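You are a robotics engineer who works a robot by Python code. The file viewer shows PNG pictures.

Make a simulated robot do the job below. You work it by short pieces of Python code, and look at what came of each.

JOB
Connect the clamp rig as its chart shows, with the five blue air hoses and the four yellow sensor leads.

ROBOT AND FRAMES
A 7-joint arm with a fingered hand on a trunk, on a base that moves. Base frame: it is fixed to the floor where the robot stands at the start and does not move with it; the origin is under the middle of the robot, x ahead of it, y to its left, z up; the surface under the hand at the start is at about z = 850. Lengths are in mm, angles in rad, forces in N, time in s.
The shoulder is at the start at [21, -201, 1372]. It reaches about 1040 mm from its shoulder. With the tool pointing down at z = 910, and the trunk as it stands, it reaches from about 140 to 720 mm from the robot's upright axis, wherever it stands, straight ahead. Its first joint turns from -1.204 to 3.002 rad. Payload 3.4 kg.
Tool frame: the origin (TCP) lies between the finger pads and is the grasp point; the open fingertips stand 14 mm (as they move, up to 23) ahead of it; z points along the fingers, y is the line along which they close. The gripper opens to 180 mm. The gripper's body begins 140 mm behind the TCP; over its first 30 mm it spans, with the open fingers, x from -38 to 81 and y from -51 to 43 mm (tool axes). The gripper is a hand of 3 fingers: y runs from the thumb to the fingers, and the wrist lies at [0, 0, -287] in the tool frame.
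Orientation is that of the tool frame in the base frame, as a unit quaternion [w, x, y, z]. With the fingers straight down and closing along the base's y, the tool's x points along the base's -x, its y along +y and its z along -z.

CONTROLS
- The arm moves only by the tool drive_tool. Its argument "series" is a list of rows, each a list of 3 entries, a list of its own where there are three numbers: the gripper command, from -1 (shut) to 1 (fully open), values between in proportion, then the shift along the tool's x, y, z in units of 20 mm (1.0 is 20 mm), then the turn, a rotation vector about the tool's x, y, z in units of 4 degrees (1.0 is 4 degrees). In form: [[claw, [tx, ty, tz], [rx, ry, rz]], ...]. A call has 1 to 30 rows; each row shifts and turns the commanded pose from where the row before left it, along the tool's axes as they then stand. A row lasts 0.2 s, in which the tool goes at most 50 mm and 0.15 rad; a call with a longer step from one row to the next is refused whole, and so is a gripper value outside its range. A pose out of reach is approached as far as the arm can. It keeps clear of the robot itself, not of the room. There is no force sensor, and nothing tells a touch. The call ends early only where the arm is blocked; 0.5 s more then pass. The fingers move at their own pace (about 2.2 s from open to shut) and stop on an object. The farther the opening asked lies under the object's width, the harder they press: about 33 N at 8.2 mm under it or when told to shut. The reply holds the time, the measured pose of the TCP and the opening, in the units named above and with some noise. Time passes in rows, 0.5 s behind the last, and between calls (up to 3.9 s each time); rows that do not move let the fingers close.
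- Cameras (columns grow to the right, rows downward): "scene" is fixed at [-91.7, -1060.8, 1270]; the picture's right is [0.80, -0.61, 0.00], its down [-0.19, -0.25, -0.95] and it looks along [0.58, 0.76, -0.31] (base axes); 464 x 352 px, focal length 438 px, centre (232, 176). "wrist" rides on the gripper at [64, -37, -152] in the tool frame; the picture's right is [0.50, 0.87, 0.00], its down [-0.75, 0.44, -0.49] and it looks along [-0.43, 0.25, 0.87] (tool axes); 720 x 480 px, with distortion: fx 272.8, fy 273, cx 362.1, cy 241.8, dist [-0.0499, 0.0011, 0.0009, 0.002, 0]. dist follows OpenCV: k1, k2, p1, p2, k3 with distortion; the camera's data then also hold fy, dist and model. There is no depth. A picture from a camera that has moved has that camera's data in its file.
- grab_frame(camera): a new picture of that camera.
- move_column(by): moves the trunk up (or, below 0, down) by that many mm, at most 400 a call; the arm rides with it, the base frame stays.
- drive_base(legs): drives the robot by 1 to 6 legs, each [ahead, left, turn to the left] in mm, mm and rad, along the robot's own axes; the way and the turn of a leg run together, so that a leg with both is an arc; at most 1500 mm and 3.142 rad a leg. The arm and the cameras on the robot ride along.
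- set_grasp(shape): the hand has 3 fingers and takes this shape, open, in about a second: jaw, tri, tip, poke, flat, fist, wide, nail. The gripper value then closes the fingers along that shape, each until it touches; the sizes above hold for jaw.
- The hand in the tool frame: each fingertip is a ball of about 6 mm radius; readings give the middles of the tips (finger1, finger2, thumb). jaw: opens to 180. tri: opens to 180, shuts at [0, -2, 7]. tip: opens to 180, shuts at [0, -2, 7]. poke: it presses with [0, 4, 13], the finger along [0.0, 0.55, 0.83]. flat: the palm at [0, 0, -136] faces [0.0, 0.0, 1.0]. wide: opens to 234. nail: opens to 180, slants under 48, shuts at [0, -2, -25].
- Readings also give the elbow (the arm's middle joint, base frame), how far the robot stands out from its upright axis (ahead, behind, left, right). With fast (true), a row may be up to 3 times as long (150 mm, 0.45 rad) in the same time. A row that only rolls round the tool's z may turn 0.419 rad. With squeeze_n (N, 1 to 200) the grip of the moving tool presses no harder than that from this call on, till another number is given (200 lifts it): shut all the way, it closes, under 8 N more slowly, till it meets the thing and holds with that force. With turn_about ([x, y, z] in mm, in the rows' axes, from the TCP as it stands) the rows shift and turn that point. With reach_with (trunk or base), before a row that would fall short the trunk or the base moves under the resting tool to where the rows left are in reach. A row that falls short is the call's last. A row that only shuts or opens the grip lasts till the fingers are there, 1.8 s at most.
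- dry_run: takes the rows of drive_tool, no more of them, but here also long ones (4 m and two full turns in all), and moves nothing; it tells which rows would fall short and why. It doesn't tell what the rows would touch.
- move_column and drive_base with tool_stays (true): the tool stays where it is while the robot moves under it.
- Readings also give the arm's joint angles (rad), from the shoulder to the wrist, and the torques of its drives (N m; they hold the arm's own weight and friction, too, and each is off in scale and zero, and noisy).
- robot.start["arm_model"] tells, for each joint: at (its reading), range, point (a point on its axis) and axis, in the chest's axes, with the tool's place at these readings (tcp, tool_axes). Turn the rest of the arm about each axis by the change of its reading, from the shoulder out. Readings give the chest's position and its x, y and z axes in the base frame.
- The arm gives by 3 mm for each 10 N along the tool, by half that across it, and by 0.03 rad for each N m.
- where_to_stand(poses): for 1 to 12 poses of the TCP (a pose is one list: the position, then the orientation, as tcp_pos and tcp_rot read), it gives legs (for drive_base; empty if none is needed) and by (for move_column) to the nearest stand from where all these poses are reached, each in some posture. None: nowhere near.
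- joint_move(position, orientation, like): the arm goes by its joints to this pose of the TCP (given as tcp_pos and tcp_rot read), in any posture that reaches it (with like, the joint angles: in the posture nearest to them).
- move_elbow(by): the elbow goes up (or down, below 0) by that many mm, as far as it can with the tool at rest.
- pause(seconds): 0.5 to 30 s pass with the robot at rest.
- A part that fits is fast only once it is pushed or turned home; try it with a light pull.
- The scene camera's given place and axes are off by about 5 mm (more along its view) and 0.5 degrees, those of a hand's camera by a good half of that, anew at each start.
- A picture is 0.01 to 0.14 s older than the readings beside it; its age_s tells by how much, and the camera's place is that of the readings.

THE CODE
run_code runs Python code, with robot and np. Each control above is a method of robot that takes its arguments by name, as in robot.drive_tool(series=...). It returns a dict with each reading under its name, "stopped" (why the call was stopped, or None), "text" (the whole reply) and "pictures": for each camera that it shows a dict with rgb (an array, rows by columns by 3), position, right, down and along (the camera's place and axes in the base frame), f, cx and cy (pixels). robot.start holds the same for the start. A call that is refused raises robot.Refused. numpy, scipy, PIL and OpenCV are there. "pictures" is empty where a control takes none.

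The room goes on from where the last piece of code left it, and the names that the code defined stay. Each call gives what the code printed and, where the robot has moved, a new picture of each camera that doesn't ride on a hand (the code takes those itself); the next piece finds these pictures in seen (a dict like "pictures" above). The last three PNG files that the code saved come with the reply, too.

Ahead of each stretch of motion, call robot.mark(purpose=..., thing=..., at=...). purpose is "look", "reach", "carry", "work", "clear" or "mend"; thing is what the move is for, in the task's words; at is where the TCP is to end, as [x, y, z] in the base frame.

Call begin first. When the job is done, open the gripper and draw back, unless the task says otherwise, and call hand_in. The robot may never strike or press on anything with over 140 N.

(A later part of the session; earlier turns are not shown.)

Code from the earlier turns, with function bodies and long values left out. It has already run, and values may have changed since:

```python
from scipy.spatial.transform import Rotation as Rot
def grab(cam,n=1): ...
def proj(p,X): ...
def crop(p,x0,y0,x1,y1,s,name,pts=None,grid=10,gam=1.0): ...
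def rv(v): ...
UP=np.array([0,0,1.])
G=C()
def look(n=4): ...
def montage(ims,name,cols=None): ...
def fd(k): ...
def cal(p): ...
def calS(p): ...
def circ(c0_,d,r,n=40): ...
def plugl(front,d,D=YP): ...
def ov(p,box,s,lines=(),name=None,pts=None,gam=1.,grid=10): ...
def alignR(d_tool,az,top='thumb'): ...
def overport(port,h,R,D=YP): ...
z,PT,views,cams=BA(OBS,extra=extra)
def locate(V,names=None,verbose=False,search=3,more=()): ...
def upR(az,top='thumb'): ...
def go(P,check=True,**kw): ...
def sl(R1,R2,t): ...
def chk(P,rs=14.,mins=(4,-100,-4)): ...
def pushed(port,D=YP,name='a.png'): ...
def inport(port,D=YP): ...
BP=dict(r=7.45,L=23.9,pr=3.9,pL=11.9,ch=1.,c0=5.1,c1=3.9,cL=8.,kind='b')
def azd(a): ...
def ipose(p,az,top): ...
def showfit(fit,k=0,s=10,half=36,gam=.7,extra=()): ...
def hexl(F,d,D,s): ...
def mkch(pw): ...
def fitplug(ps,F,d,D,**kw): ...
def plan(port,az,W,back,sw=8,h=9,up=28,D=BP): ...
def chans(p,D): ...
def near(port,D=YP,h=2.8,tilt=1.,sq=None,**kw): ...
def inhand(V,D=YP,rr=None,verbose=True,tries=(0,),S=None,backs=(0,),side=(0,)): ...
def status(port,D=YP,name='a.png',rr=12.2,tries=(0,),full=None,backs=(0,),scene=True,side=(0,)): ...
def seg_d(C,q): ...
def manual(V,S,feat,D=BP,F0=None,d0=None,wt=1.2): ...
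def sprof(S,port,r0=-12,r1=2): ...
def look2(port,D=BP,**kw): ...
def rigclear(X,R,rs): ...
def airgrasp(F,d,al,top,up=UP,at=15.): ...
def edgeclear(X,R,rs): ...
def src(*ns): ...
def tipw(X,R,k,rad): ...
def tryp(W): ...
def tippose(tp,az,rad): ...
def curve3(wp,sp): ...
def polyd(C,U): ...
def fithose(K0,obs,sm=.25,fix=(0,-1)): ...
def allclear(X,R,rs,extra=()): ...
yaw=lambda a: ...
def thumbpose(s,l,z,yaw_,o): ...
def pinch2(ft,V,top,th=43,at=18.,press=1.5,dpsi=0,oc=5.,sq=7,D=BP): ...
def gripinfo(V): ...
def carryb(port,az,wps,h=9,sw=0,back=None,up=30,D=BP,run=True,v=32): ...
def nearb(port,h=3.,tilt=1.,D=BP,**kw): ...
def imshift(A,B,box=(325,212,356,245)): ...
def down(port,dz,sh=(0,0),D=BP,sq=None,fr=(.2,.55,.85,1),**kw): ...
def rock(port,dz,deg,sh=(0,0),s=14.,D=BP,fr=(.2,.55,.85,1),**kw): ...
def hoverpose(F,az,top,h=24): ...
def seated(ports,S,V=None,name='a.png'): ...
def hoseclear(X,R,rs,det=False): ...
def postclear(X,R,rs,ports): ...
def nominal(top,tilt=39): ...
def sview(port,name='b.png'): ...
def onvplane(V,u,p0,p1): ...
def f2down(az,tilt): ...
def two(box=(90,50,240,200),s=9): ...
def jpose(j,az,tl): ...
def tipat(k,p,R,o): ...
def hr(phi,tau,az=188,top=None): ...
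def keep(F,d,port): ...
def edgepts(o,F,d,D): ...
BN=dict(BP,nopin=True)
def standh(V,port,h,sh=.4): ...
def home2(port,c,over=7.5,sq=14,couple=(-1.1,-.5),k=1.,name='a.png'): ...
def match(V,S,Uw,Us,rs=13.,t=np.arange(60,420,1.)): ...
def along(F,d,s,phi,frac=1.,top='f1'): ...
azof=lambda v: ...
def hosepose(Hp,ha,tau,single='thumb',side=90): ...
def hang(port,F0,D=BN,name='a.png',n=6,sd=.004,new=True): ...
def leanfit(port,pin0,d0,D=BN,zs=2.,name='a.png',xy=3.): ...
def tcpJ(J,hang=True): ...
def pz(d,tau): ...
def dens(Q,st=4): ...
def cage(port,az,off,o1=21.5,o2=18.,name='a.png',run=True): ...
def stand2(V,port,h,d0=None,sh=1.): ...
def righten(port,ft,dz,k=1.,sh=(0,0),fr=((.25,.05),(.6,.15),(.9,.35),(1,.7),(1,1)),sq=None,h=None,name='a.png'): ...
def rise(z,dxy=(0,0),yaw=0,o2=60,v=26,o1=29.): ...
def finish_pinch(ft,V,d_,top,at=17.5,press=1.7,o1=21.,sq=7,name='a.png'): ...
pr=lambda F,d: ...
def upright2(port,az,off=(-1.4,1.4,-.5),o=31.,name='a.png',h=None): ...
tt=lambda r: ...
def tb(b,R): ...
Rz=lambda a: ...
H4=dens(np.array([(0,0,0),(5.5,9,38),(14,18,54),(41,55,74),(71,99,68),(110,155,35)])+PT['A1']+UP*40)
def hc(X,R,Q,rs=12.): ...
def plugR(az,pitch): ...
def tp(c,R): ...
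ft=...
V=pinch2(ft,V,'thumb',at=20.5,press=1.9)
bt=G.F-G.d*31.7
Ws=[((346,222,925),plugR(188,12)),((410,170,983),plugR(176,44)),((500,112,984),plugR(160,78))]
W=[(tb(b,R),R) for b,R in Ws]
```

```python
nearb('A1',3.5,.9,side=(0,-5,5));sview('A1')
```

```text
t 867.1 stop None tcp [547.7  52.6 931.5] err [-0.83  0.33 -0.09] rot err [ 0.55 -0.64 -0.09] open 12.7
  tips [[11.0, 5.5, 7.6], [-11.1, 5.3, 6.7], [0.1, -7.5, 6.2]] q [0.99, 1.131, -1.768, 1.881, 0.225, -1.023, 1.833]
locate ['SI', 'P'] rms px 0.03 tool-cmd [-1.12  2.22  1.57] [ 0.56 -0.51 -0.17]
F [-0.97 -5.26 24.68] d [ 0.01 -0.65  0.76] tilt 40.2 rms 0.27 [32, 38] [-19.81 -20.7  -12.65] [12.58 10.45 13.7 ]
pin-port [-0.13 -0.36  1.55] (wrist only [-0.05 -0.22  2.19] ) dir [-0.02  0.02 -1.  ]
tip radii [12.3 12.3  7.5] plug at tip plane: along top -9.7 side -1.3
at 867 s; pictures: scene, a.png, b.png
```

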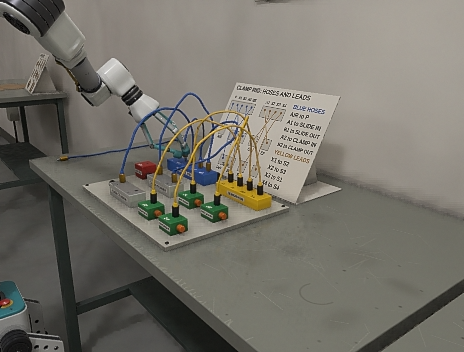

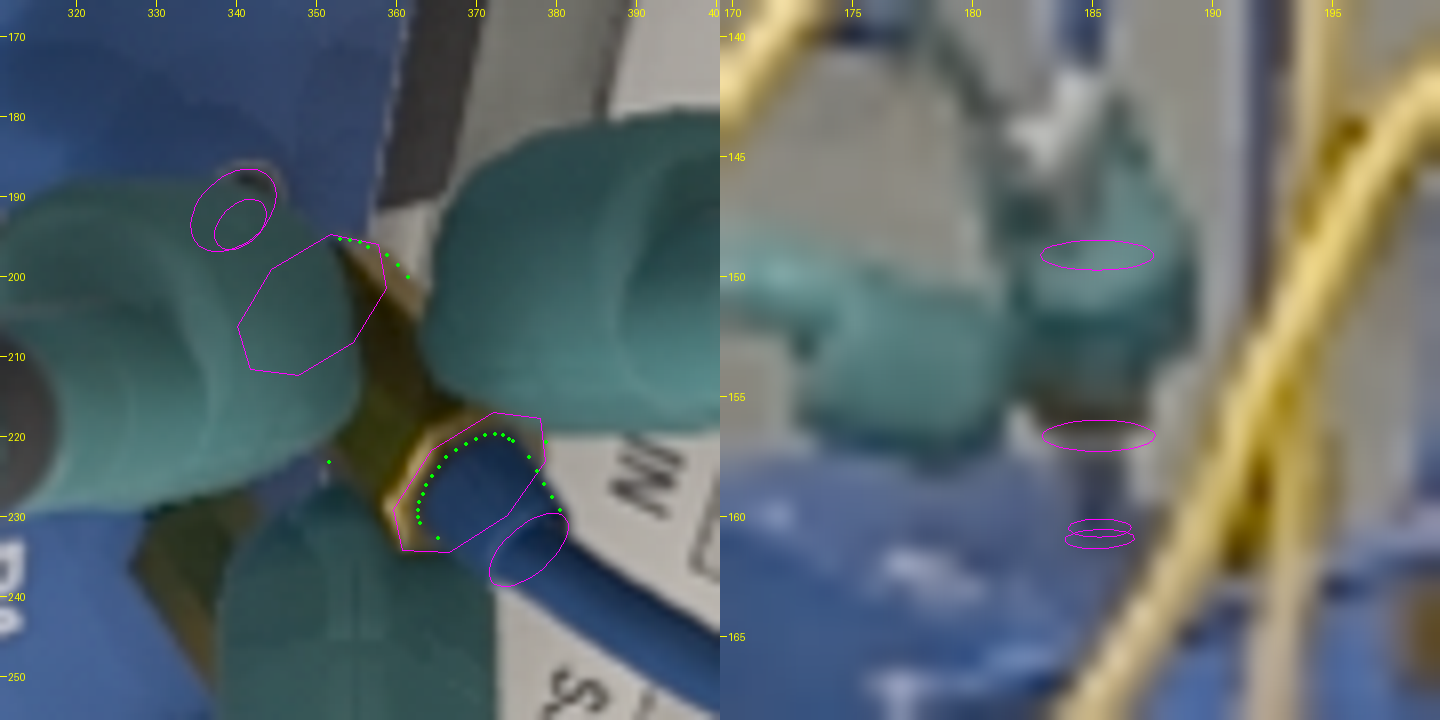

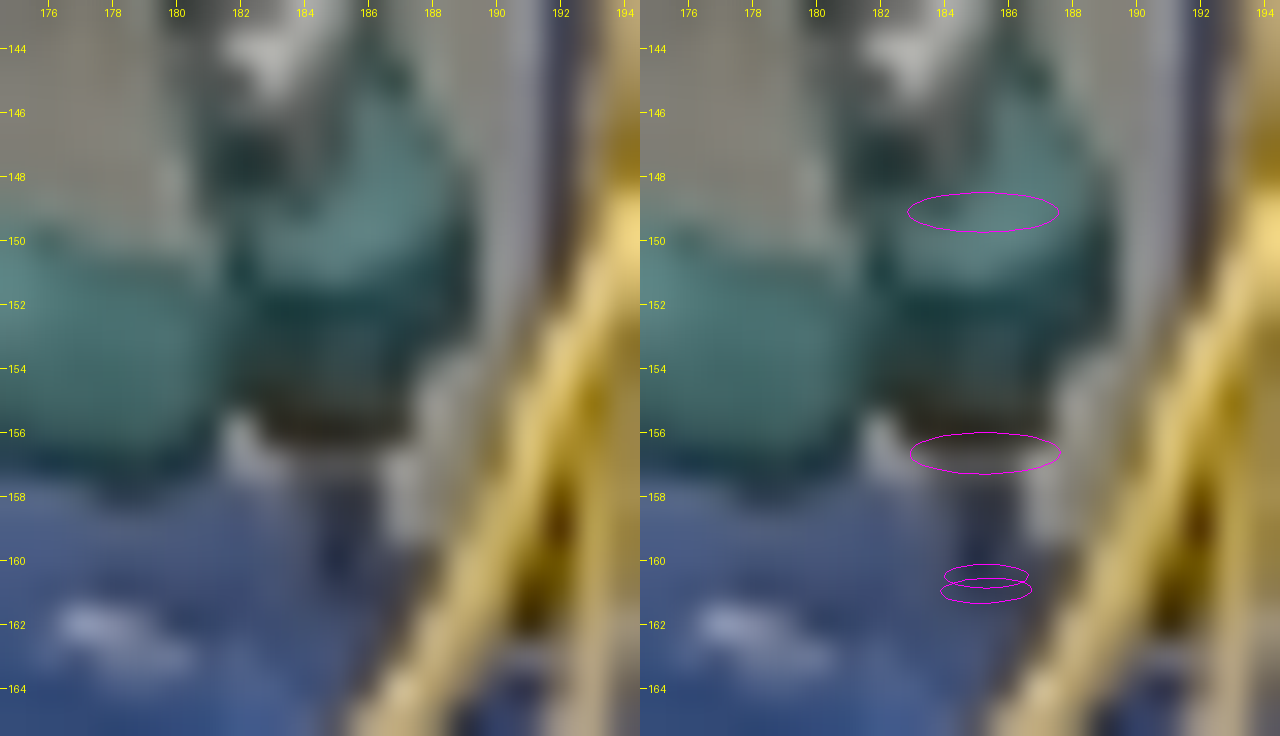

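```python
down('A1',5.0,sh=(.5,-.7),D=BN,scene=False);inport('A1',BN);gripinfo(G.V)
```

```text
t 869.0 stop None tcp [548.8  52.8 926.4] err [-0.23  1.23 -0.19] rot err [ 0.5  -0.63  0.06] open 12.7
  tips [[11.0, 5.5, 7.6], [-11.1, 5.3, 6.7], [0.1, -7.5, 6.2]] q [0.979, 1.124, -1.768, 1.866, 0.218, -1.014, 1.838]
locate ['SI', 'P', 'AIR'] rms px 0.19 tool-cmd [-0.82  3.17  0.95] [ 0.34 -0.68 -0.16]
F [-0.49 -5.12 23.73] d [ 0.02 -0.65  0.76] tilt 40.8 rms 0.25 [34] [-18.9  -19.92 -11.7 ] [12.15 10.69 13.28]
pin-port [ 0.45  0.54 -3.19] (wrist only [ 0.45  0.54 -3.19] ) dir [-0.02  0.03 -1.  ]
tip radii [12.3 12.3  7.5] plug at tip plane: along top -9.3 side -1.0
deflection change [ 0.3  1.  -0.6] plug shift px [0.8 2.8]
in port: pin [ 0.22  0.56 -3.43] dir [-0.03  0.03 -1.  ] [35] 0.28 (array([-19.1 , -20.14, -11.77]), array([12.31, 10.65, 13.41]))
tip radii [12.3 12.3  7.5] plug at tip plane: along top -9.7 side -1.1
at 869 s; pictures: scene, a.png, b.png
```

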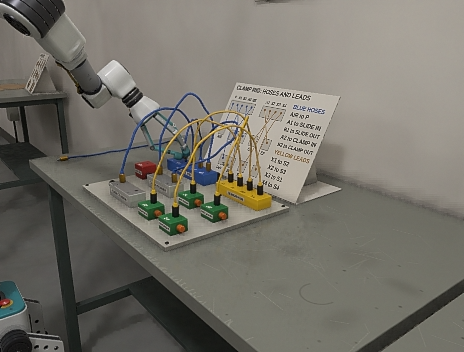

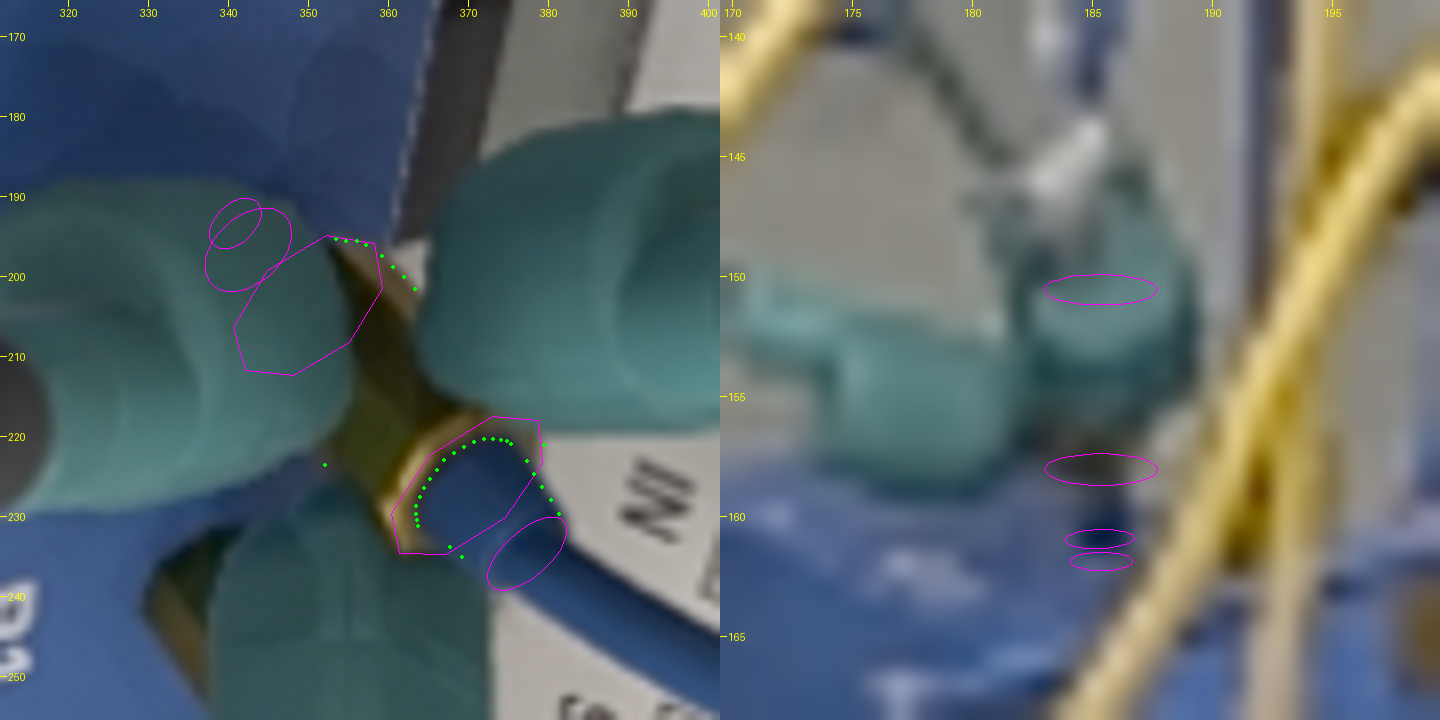

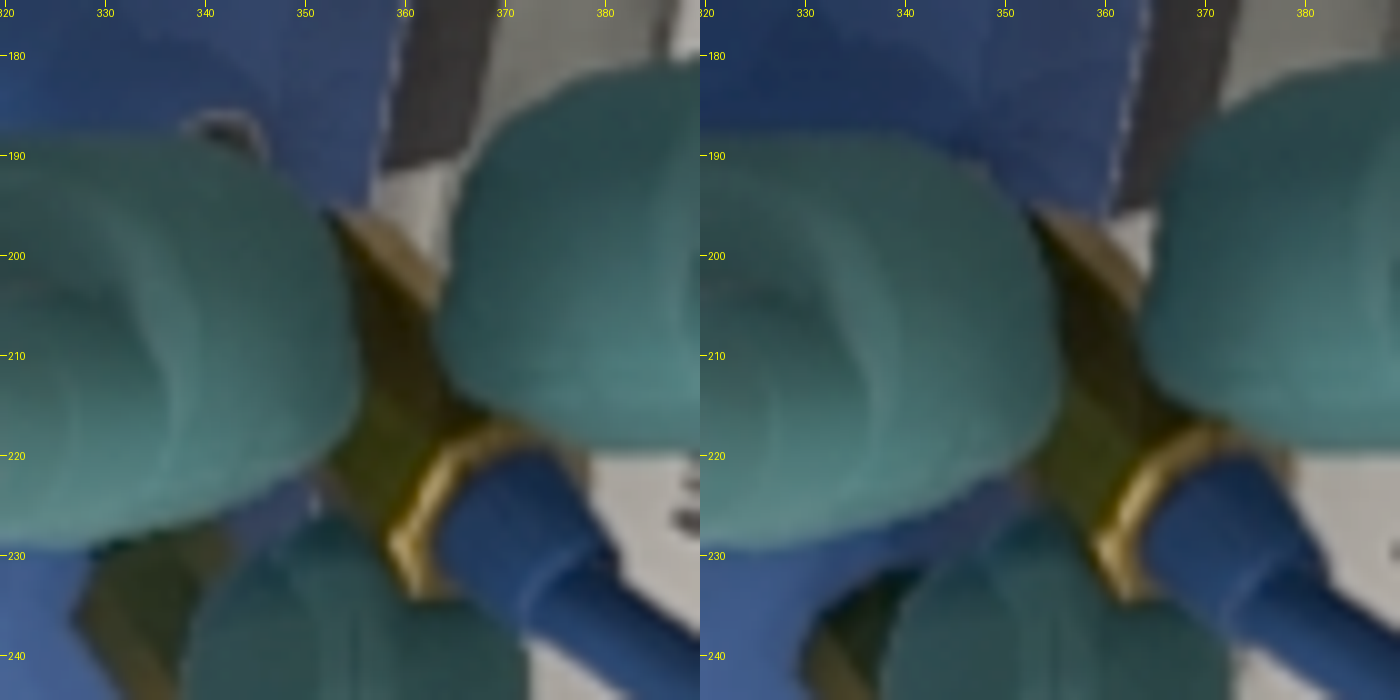

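```python
rock('A1',2.0,2.,sh=(0,-.3),D=BN,scene=False);inport('A1',BN);gripinfo(G.V);sview('A1','c.png')
```

```text
t 870.1 stop None tcp [548.1  52.2 925.4] err [-1.19  1.06  0.41] rot err [ 0.25 -0.89  0.05] open 12.7
  tips [[11.4, 5.5, 6.9], [-11.1, 5.3, 6.7], [0.1, -7.5, 6.2]] q [0.995, 1.122, -1.765, 1.862, 0.274, -1.007, 1.801]
locate ['SI', 'P', 'AIR'] rms px 0.21 tool-cmd [-0.81  2.8   1.99] [ 0.14 -0.91 -0.07]
F [-0.04 -4.84 23.41] d [ 0.03 -0.64  0.76] tilt 40.1 rms 0.18 [31] [-18.88 -19.68 -11.44] [12.41 10.81 13.13]
pin-port [ 0.22  0.63 -3.63] (wrist only [ 0.22  0.63 -3.63] ) dir [-0.03  0.05 -1.  ]
tip radii [12.7 12.3  7.5] plug at tip plane: along top -9.0 side -0.8
deflection change [ 0.  -0.4  1. ] plug shift px [0.8 0.4]
in port: pin [ 0.12  0.5  -3.89] dir [-0.04  0.05 -1.  ] [30] 0.18 (array([-19.11, -19.91, -11.57]), array([12.63, 10.72, 13.34]))
tip radii [12.7 12.3  7.5] plug at tip plane: along top -9.4 side -1.0
at 870 s; pictures: scene, a.png, b.png, c.png
```

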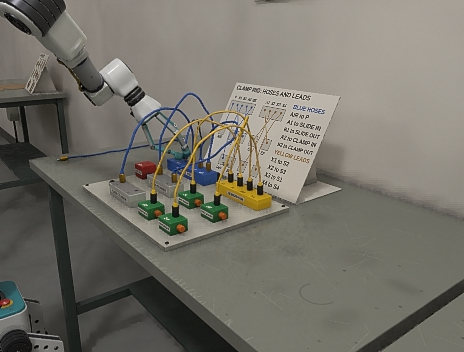

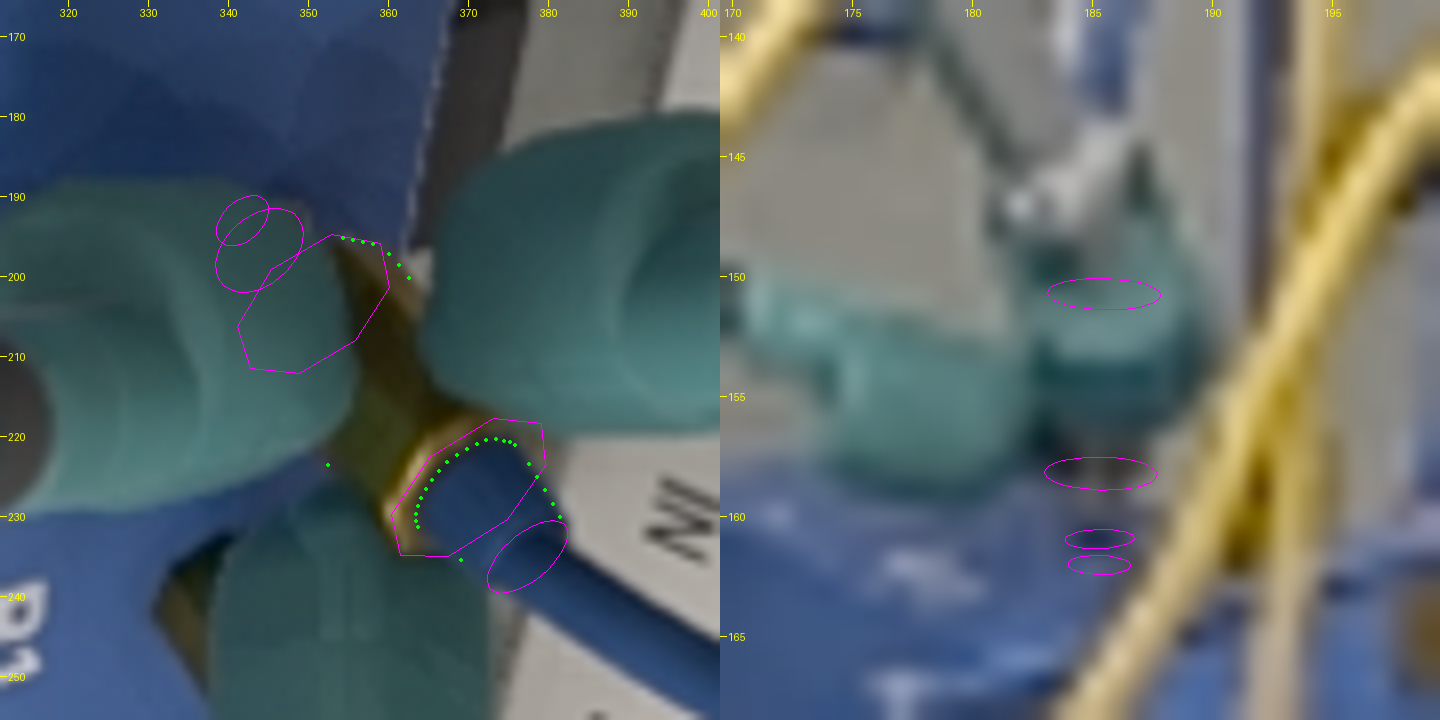

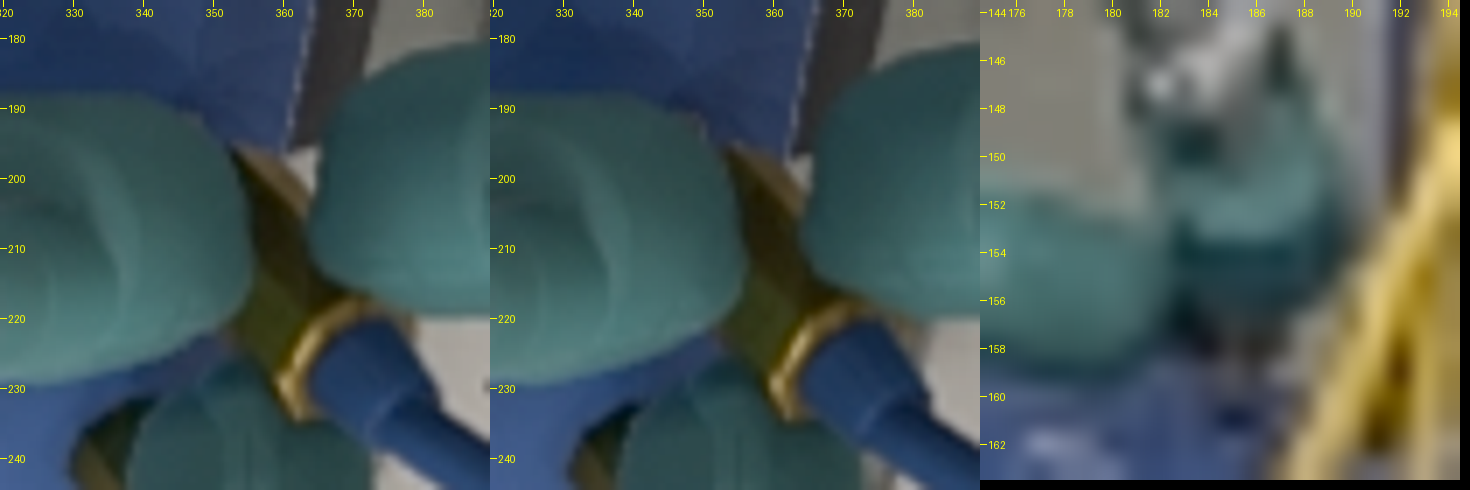

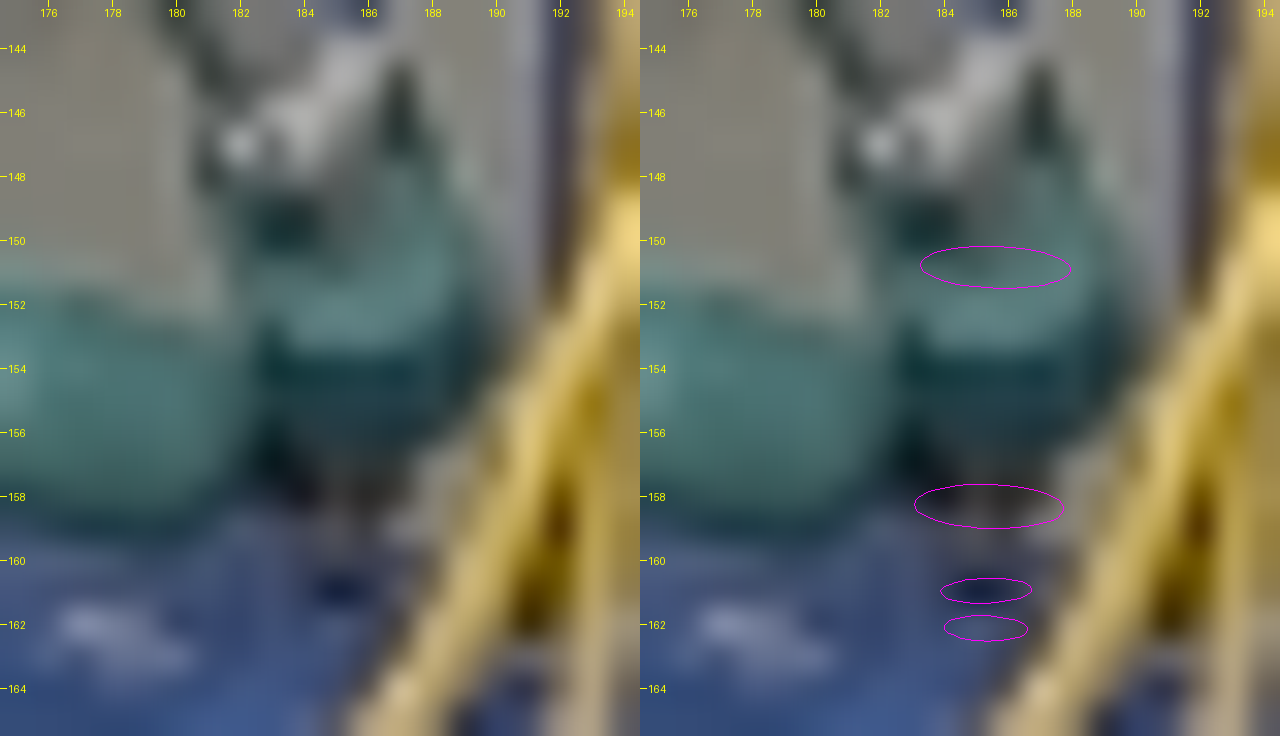

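```python
rock('A1',1.8,1.2,sh=(-.3,.2),D=BN,scene=False);inport('A1',BN);gripinfo(G.V);sview('A1','c.png')
```

```text
t 871.5 stop None tcp [547.9  52.3 925. ] err [-1.24  1.03  1.58] rot err [ 0.29 -0.63  0.02] open 12.7
  tips [[11.4, 5.5, 6.9], [-11.1, 5.3, 6.7], [0.1, -7.5, 6.2]] q [1.005, 1.124, -1.763, 1.861, 0.312, -0.998, 1.773]
locate ['SI', 'P', 'AIR'] rms px 0.23 tool-cmd [-0.97  2.91  3.03] [ 0.32 -0.76 -0.02]
F [-0.13 -3.37 23.12] d [ 0.01 -0.58  0.81] tilt 35.8 rms 0.21 [32] [-18.23 -18.49 -11.3 ] [11.93 11.09 13.25]
pin-port [ 0.77  0.12 -3.32] (wrist only [ 0.77  0.12 -3.32] ) dir [ 0.01  0.   -1.  ]
tip radii [12.7 12.3  7.5] plug at tip plane: along top -8.3 side -0.3
deflection change [-0.2  0.1  1. ] plug shift px [0.9 0.4]
in port: pin [ 0.18  0.3  -3.75] dir [-0.02  0.02 -1.  ] [30] 0.22 (array([-18.55, -18.89, -11.37]), array([12.18, 10.95, 13.29]))
tip radii [12.7 12.3  7.5] plug at tip plane: along top -8.6 side -0.5
at 872 s; pictures: scene, a.png, b.png, c.png
```

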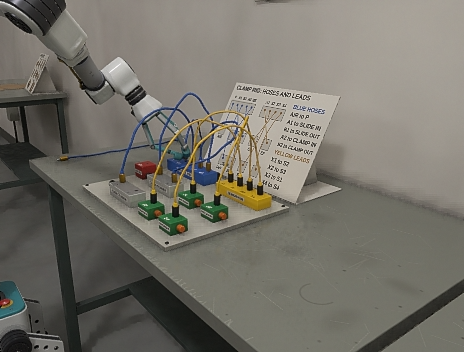

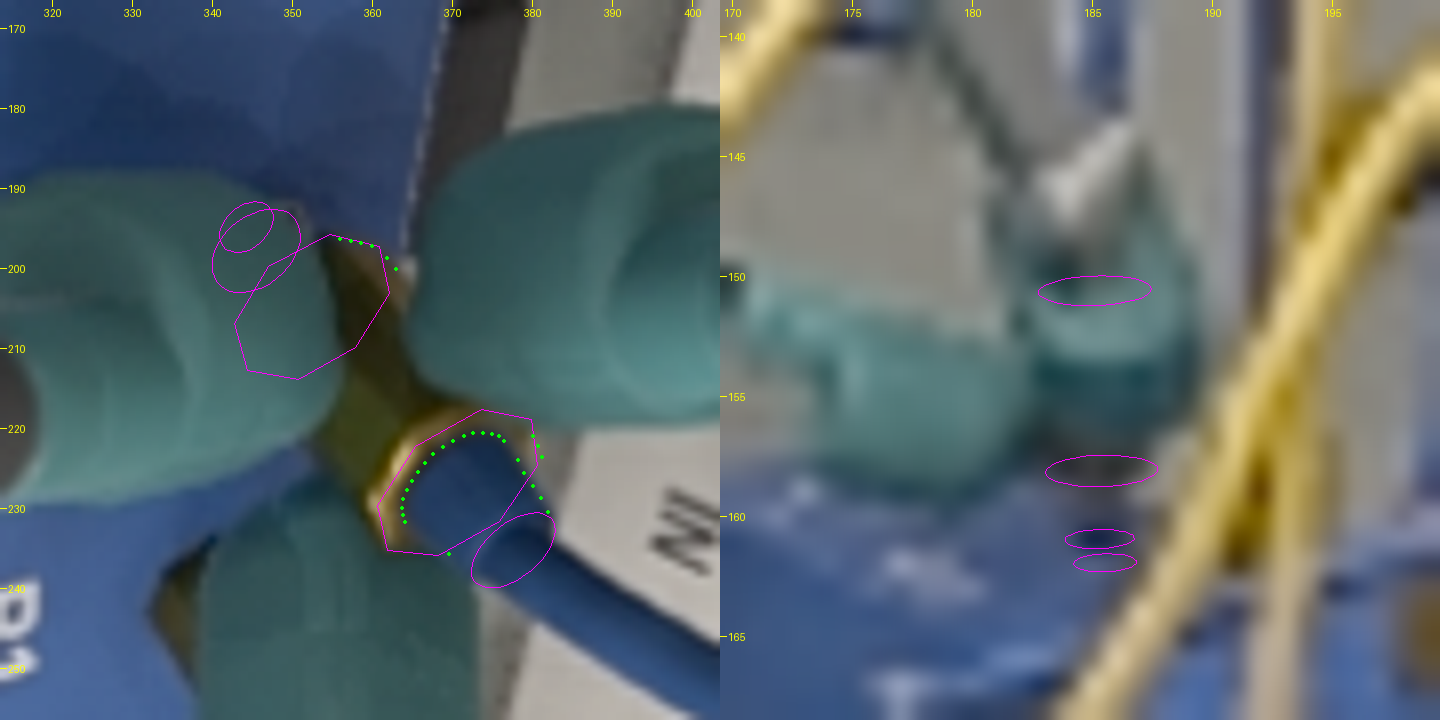

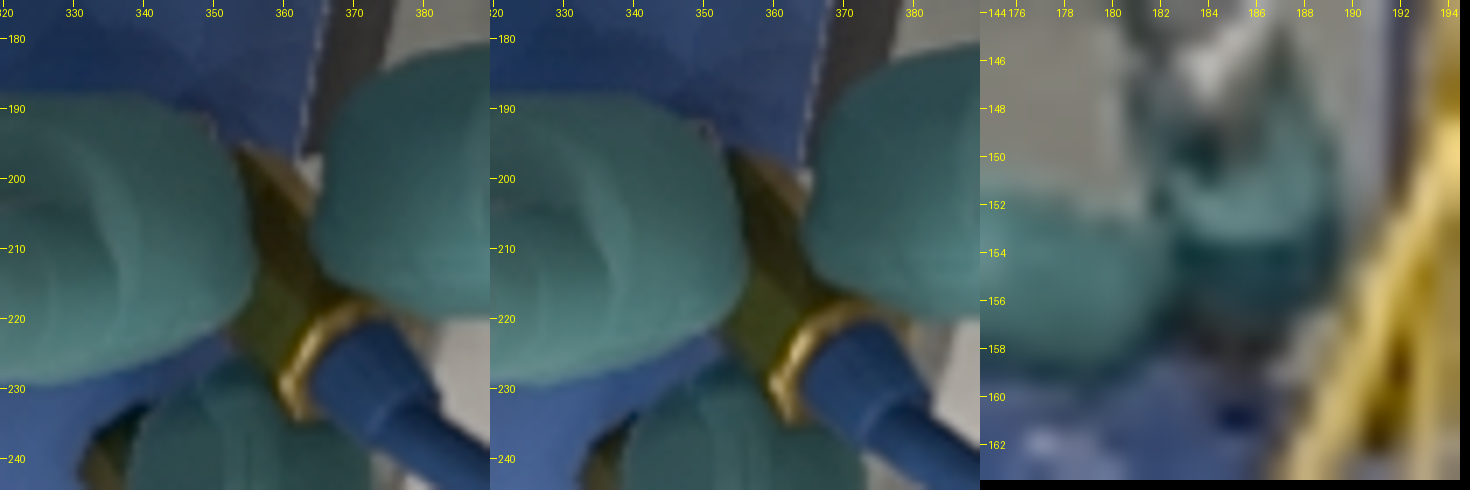

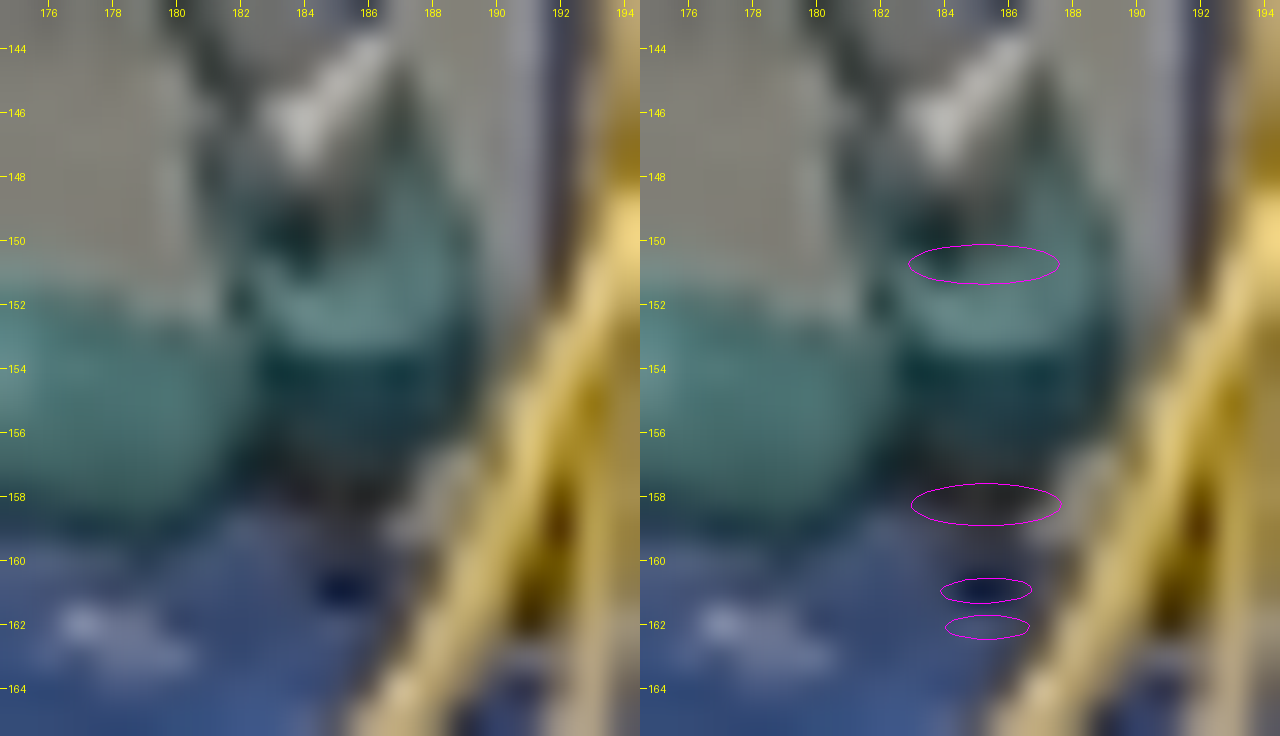

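```python
V0=G.V;X0=G.x.copy()
go([(X0+np.array(a),G.R,G.o) for a in((.5,-.8,-.4),(.2,-1.,-.9),(-.4,-.5,-1.4),(-.2,-.4,-1.5))])
status('A1',BN,backs=(0,2),scene=False);gripinfo(G.V);inport('A1',BN);gripinfo(G.V);sview('A1','c.png')
```

```text
t 872.6 stop None tcp [548.1  51.3 925.7] err [-0.84  0.43  3.78] rot err [ 0.37 -0.75 -0.04] open 12.6
  tips [[11.4, 5.5, 6.9], [-11.1, 5.3, 6.7], [0.1, -7.5, 6.2]] q [1.004, 1.126, -1.761, 1.859, 0.312, -0.993, 1.773]
locate ['SI', 'P', 'AIR'] rms px 0.20 tool-cmd [-0.58  2.94  4.  ] [ 0.27 -0.9   0.01]
F [ 0.02 -3.33 22.99] d [ 0.02 -0.59  0.81] tilt 36.4 rms 0.19 [32] [-17.98 -18.43 -11.05] [11.97 11.11 13.32]
pin-port [ 1.    0.02 -3.7 ] (wrist only [ 1.    0.02 -3.7 ] ) dir [ 0.    0.01 -1.  ]
tip radii [12.7 12.3  7.5] plug at tip plane: along top -8.4 side -0.3
in port: pin [ 0.17  0.37 -4.04] dir [-0.02  0.03 -1.  ] [31] 0.22 (array([-18.22, -18.73, -10.97]), array([12.1 , 11.03, 13.19]))
tip radii [12.7 12.3  7.5] plug at tip plane: along top -8.6 side -0.5
at 873 s; pictures: scene, a.png, c.png
```

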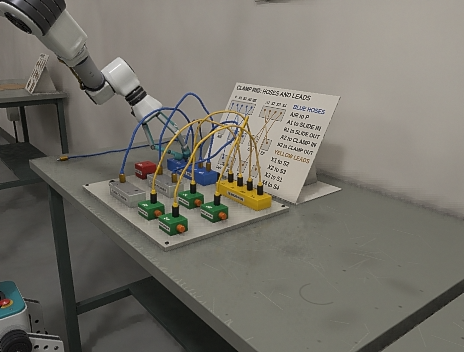

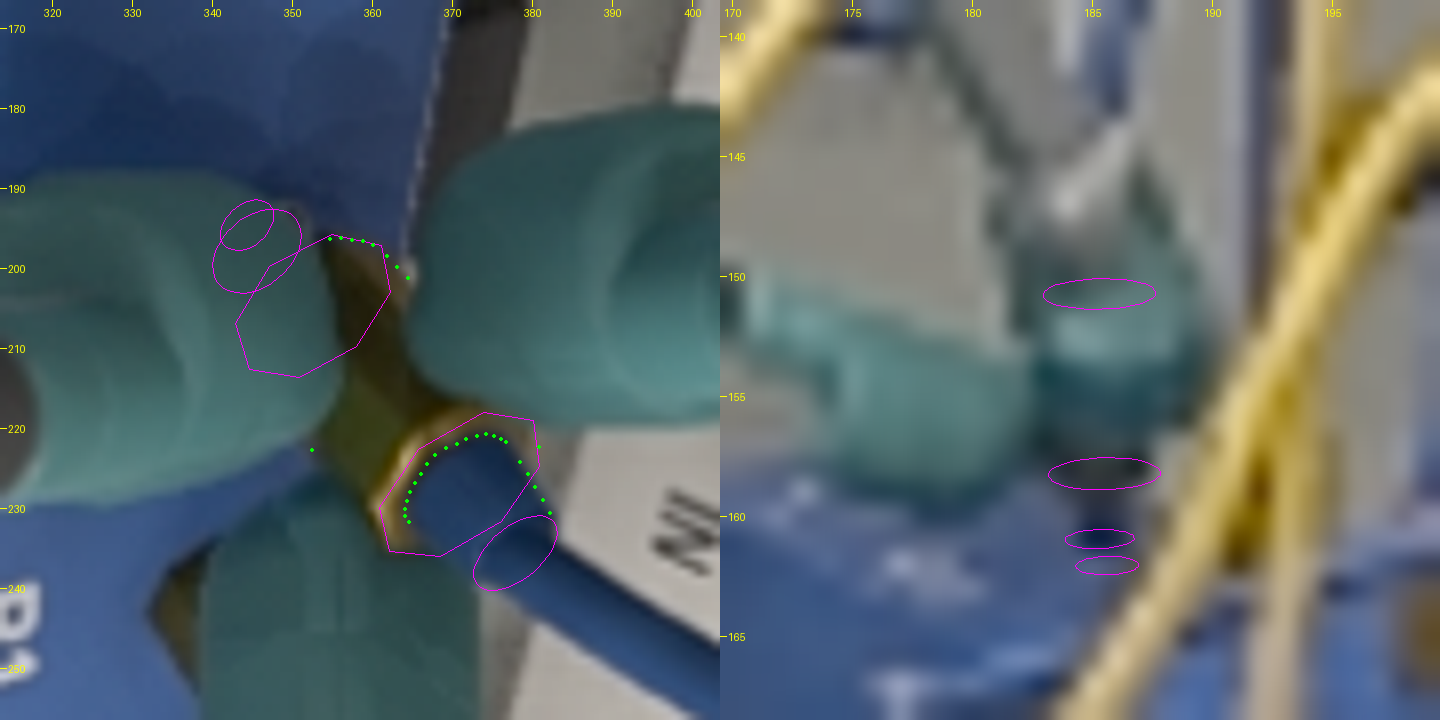

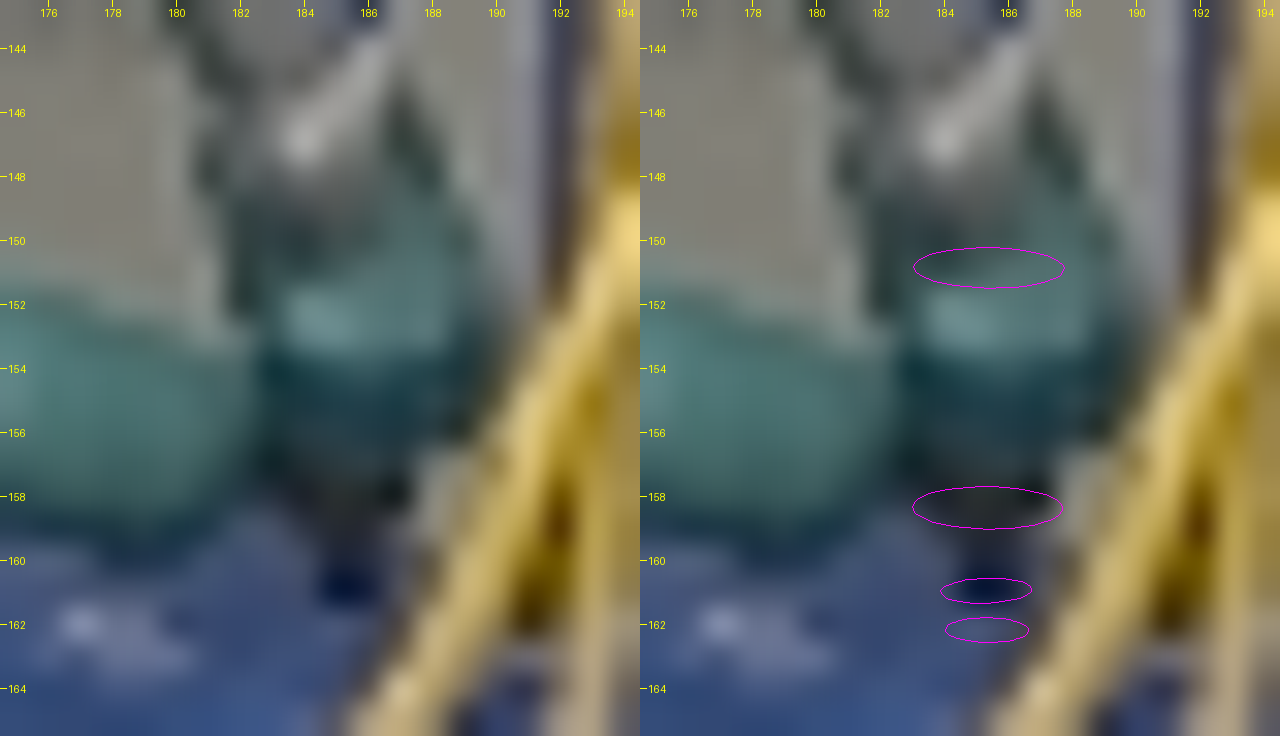

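```python
def sweep(port,az,lift,sh,off=(-1.4,1.9,.4),o=31.,rel=2.5,h=None):
    proud=BP['pL']+(G.pin-PT[port])[2] if h is None else h;Ru=rv(np.radians([-.15,.7,0]))@upR(az,G.top);R0=G.R.copy()
    c0=G.x+R0@[0,0,7]+UP*rel;c1=PT[port]+UP*(proud+17)-np.array(off)
    P=[(G.x+UP*rel,R0,o)];n=int(np.ceil(np.degrees(Rot.from_matrix(R0.T@Ru).magnitude())/7.2+.6))+1;w=np.ones(n);w[0]=.6;w[-2]=.7;w[-1]=.15
    B=np.cumsum(w)/w.sum()
    for i,b in enumerate(B):
        u=np.sin(np.pi*((i+1)/n)**1.3)**1.5 if i<n-1 else 0.
        R_=sl(R0,Ru,min(b,1));P.append((c0+(c1-c0)*min(1,b*1.6)-R_@[0,0,7]+u*np.r_[sh,lift],R_,o))
    return P,proud
H4b=np.vstack([dens([PT['A1']+UP*9,PT['A1']+UP*40]),H4])
for lift,sh in((0,(0,0)),(20,(0,5)),(28,(0,8))):
    P,pr=sweep('A1',198,lift,sh);print(lift,sh,proud if 0 else '')
    print(' h3',[min(hoseclear(x+[-1.2,2.2,.5],R,21)['h3']) for x,R,o in P]);print(' own',[hc(x+[-1.2,2.2,.5],R,H4b,21)[:3] for x,R,o in P]);print(' B1',[postclear(x+[-1.2,2.2,.5],R,21,['B1'])[0] for x,R,o in P])
```

```text
0 (0, 0) 
 h3 [10, 7, 0, -6, -6, 1, 9, 14, 18, 20, 21]
 own [[9, 10, 14], [9, 10, 14], [10, 9, 14], [11, 9, 13], [12, 10, 12], [12, 11, 12], [12, 12, 11], [12, 12, 12], [12, 12, 12], [12, 12, 12], [12, 12, 12]]
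 B1 [9, 8, 8, 8, 8, 10, 11, 13, 15, 16, 16]
20 (0, 5) 
 h3 [10, 7, 1, -3, 1, 8, 14, 17, 20, 21, 21]
 own [[9, 10, 14], [10, 9, 14], [11, 8, 14], [13, 7, 14], [15, 7, 13], [15, 7, 12], [16, 8, 12], [16, 9, 11], [15, 10, 11], [13, 11, 11], [12, 12, 12]]
 B1 [9, 9, 11, 15, 20, 24, 25, 24, 21, 18, 16]
28 (0, 8) 
 h3 [10, 7, 2, -1, 4, 11, 17, 20, 21, 22, 21]
 own [[9, 10, 14], [10, 9, 14], [12, 7, 14], [14, 6, 14], [16, 5, 14], [16, 6, 13], [16, 7, 12], [16, 7, 12], [17, 9, 11], [14, 11, 11], [12, 12, 12]]
 B1 [9, 10, 13, 18, 25, 31, 33, 31, 24, 19, 16]
at 873 s; pictures: none, as the robot has not moved
```

```python
def afterup(port,proud,az,name='a.png'):
    V=locate(cal(look(6)));G.V=V
    ft,c=stand2(V,port,proud,-UP+.1*azd(az))
    S=calS(grab('scene',24));G.S=S;u=proj(S,PT[port])[0].round()
    montage([showfit(ft,s=9,half=40),ov(S,(u[0]-12,u[1]-19,u[0]+12,u[1]+5),30,plugl(ft['F'],ft['d'],BP)+[circ(PT[port],UP,4.3)],gam=.8,grid=2)],name);crop(V,0,0,720,480,2,'b.png',grid=50,gam=.8);return ft,c
P,pr=sweep('A1',198,26,(0,7))
if chk(P,21):
    robot.mark(purpose='work',thing=G.thing+' into A1',at=(PT['A1']+UP*22).tolist())
    go(P);ft,c=afterup('A1',pr,198)
```

```text
rows 11 min clearance chart/rig/table [79.61  3.14 49.64] [10  0  0]
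every row is in reach
t 875.5 stop None tcp [558.8  49.3 929.8] err [0.06 1.83 1.14] rot err [ 0.56 -0.72  0.14] open 31.4
  tips [[18.5, 10.7, 7.2], [-19.2, 10.1, 7.1], [0.5, -21.5, 7.3]] q [1.339, 0.925, -1.796, 1.426, 1.484, -1.143, 0.227]
locate ['P', 'AIR'] rms px 0.06 tool-cmd [0.47 2.76 2.62] [ 0.53 -0.74 -0.16]
F [1.56 0.24 9.08] d [-0.14 -0.02 -0.99] [60] 0.24 | at tip plane: from port [4.13 0.68] from hand axis [ 2.17 -0.25] tips [21.4 21.7 21.5]
at 876 s; pictures: scene, a.png, b.png
```

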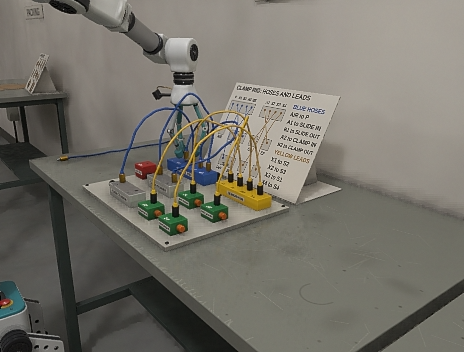

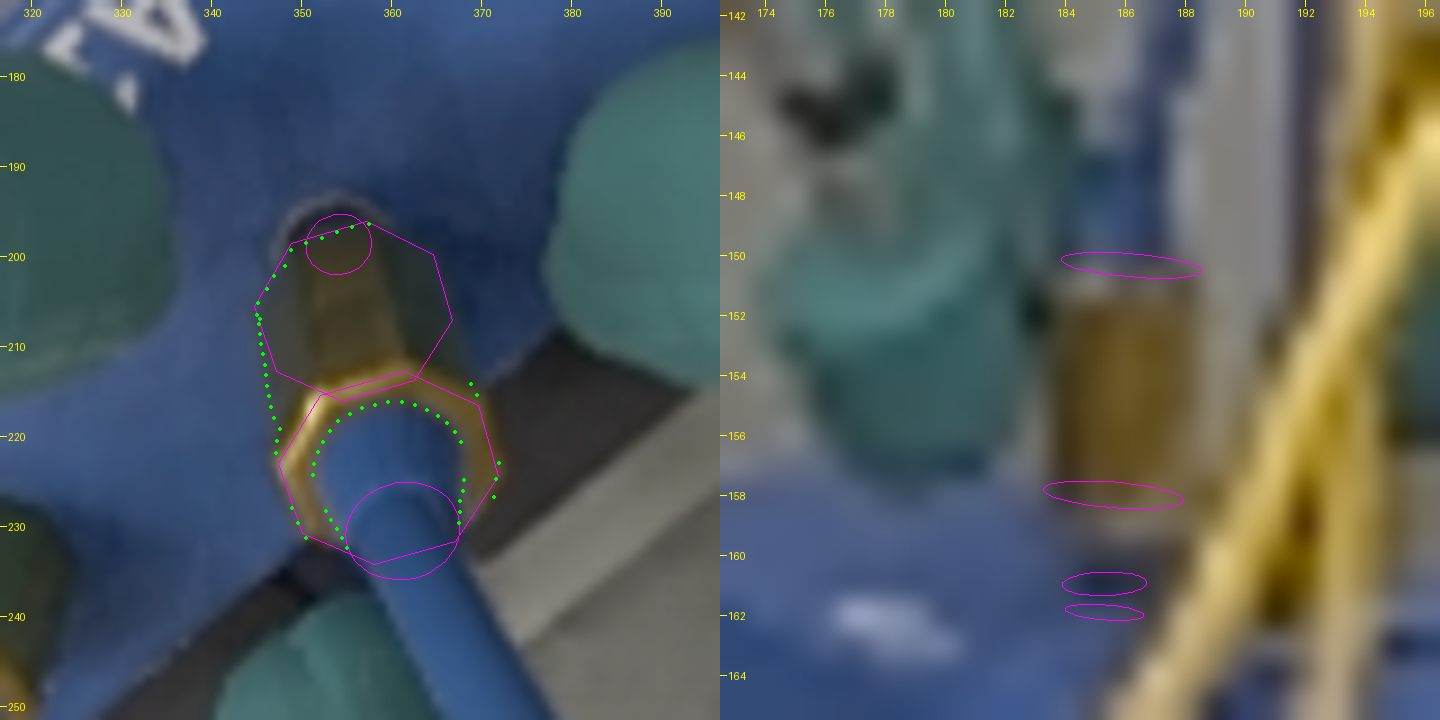

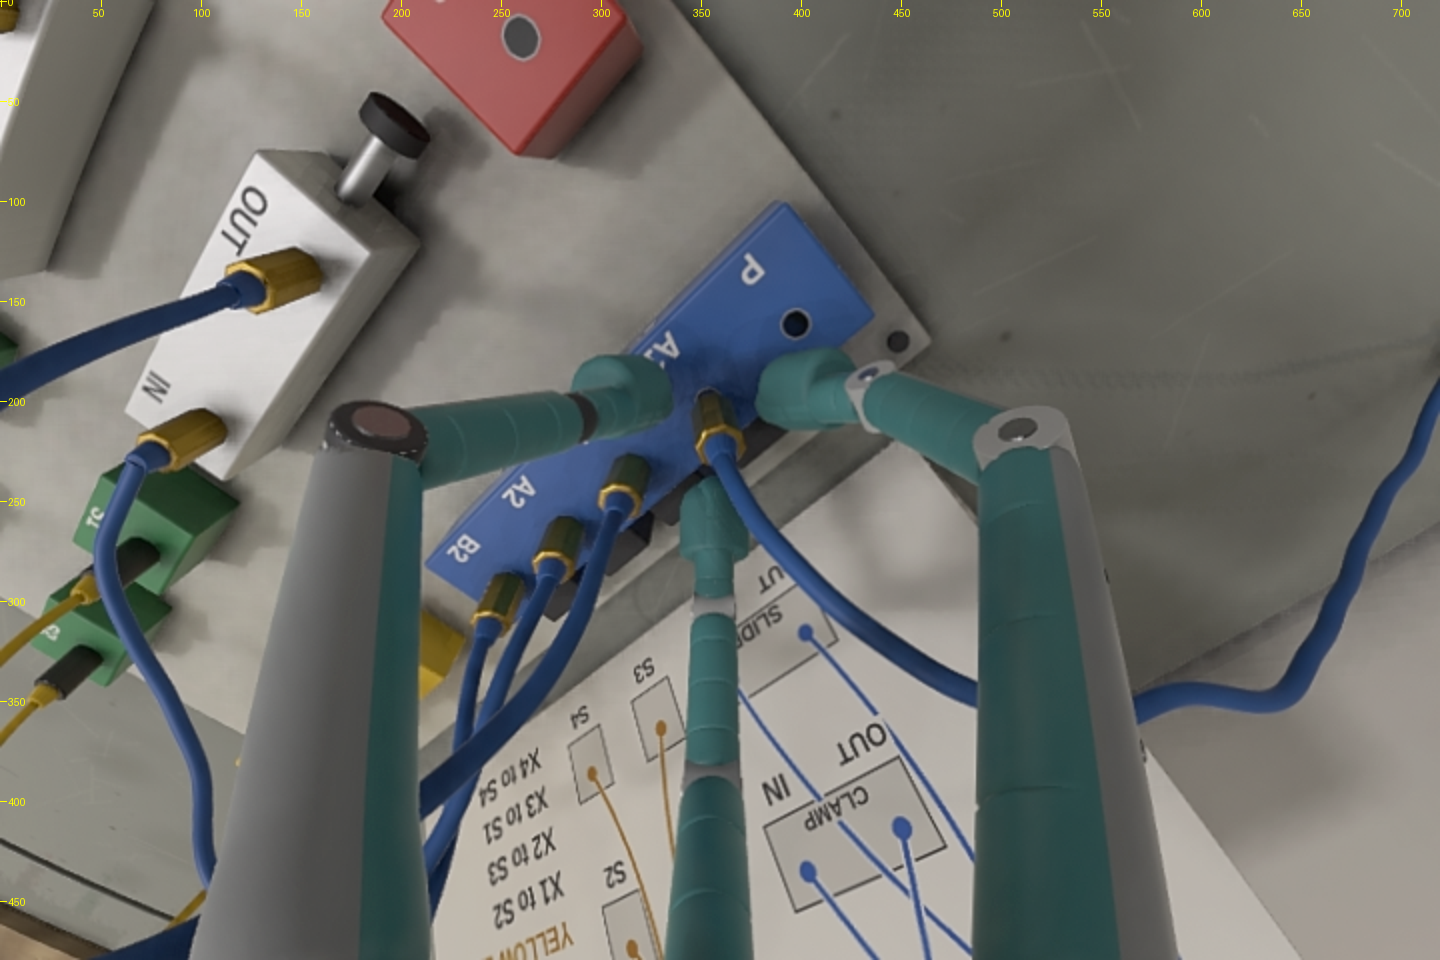

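```python
def home3(port,c,over=7.5,sq=14,couple=(-.9,-.2),dz0=0.,name='a.png'):
    x,R=G.V['tool'];t=x+R@[0,0,7];dR=rv(np.cross(R[:,2],-UP));f=R@fd('f1');e=2.6*azd(np.degrees(np.arctan2(f[1],f[0]))-32)
    X1=G.x+np.r_[(c-t-e*.8)[:2],-dz0];R1=dR@G.R;G.off=x-G.x
    G.h1=(x-PT[port])[2]-dz0;n=G.proud+over;s=np.r_[(PT[port]-c-e*.2)[:2],0];cp=np.r_[couple,0]
    go([(X1,R1,G.o),(X1,R1,0.)]+[(X1-UP*n*t+s*u+cp*min(1,2*t),R1,0.) for t,u in((.08,.6),(.25,1),(.45,1),(.68,1),(.88,1),(1,1))],squeeze_n=sq)
    V=pushed(port,BN,name);print(V['tips'],np.linalg.norm(V['tips'][:,:2],axis=1).round(1));return V
G.proud=8.2
V=home3('A1',c,dz0=1.5,couple=(-1.,-.2))
```

```text
t 878.5 stop None tcp [556.1  44.3 920.7] err [ 2.13 -0.18  9.24] rot err [ 0.55 -0.9   0.14] open 13.0
  tips [[12.9, 6.7, 7.6], [-8.0, 4.9, 6.3], [0.5, -7.3, 4.6]] q [1.316, 0.92, -1.794, 1.407, 1.473, -1.127, 0.22]
locate ['P', 'AIR'] rms px 0.06 tool-cmd [ 1.67  2.3  10.14] [ 0.42 -0.81 -0.12]
tcp-port [-1.61 -2.57 24.7 ] hand sank 8.2 (was proud 8.2), force about 25 N | fit [0.09 1.88 4.98] [-0.03 -0.   -1.  ]
[[12.9  6.7  7.6]
 [-8.   4.9  6.3]
 [ 0.5 -7.3  4.6]] [14.5  9.4  7.3]
at 879 s; pictures: scene, a.png
```

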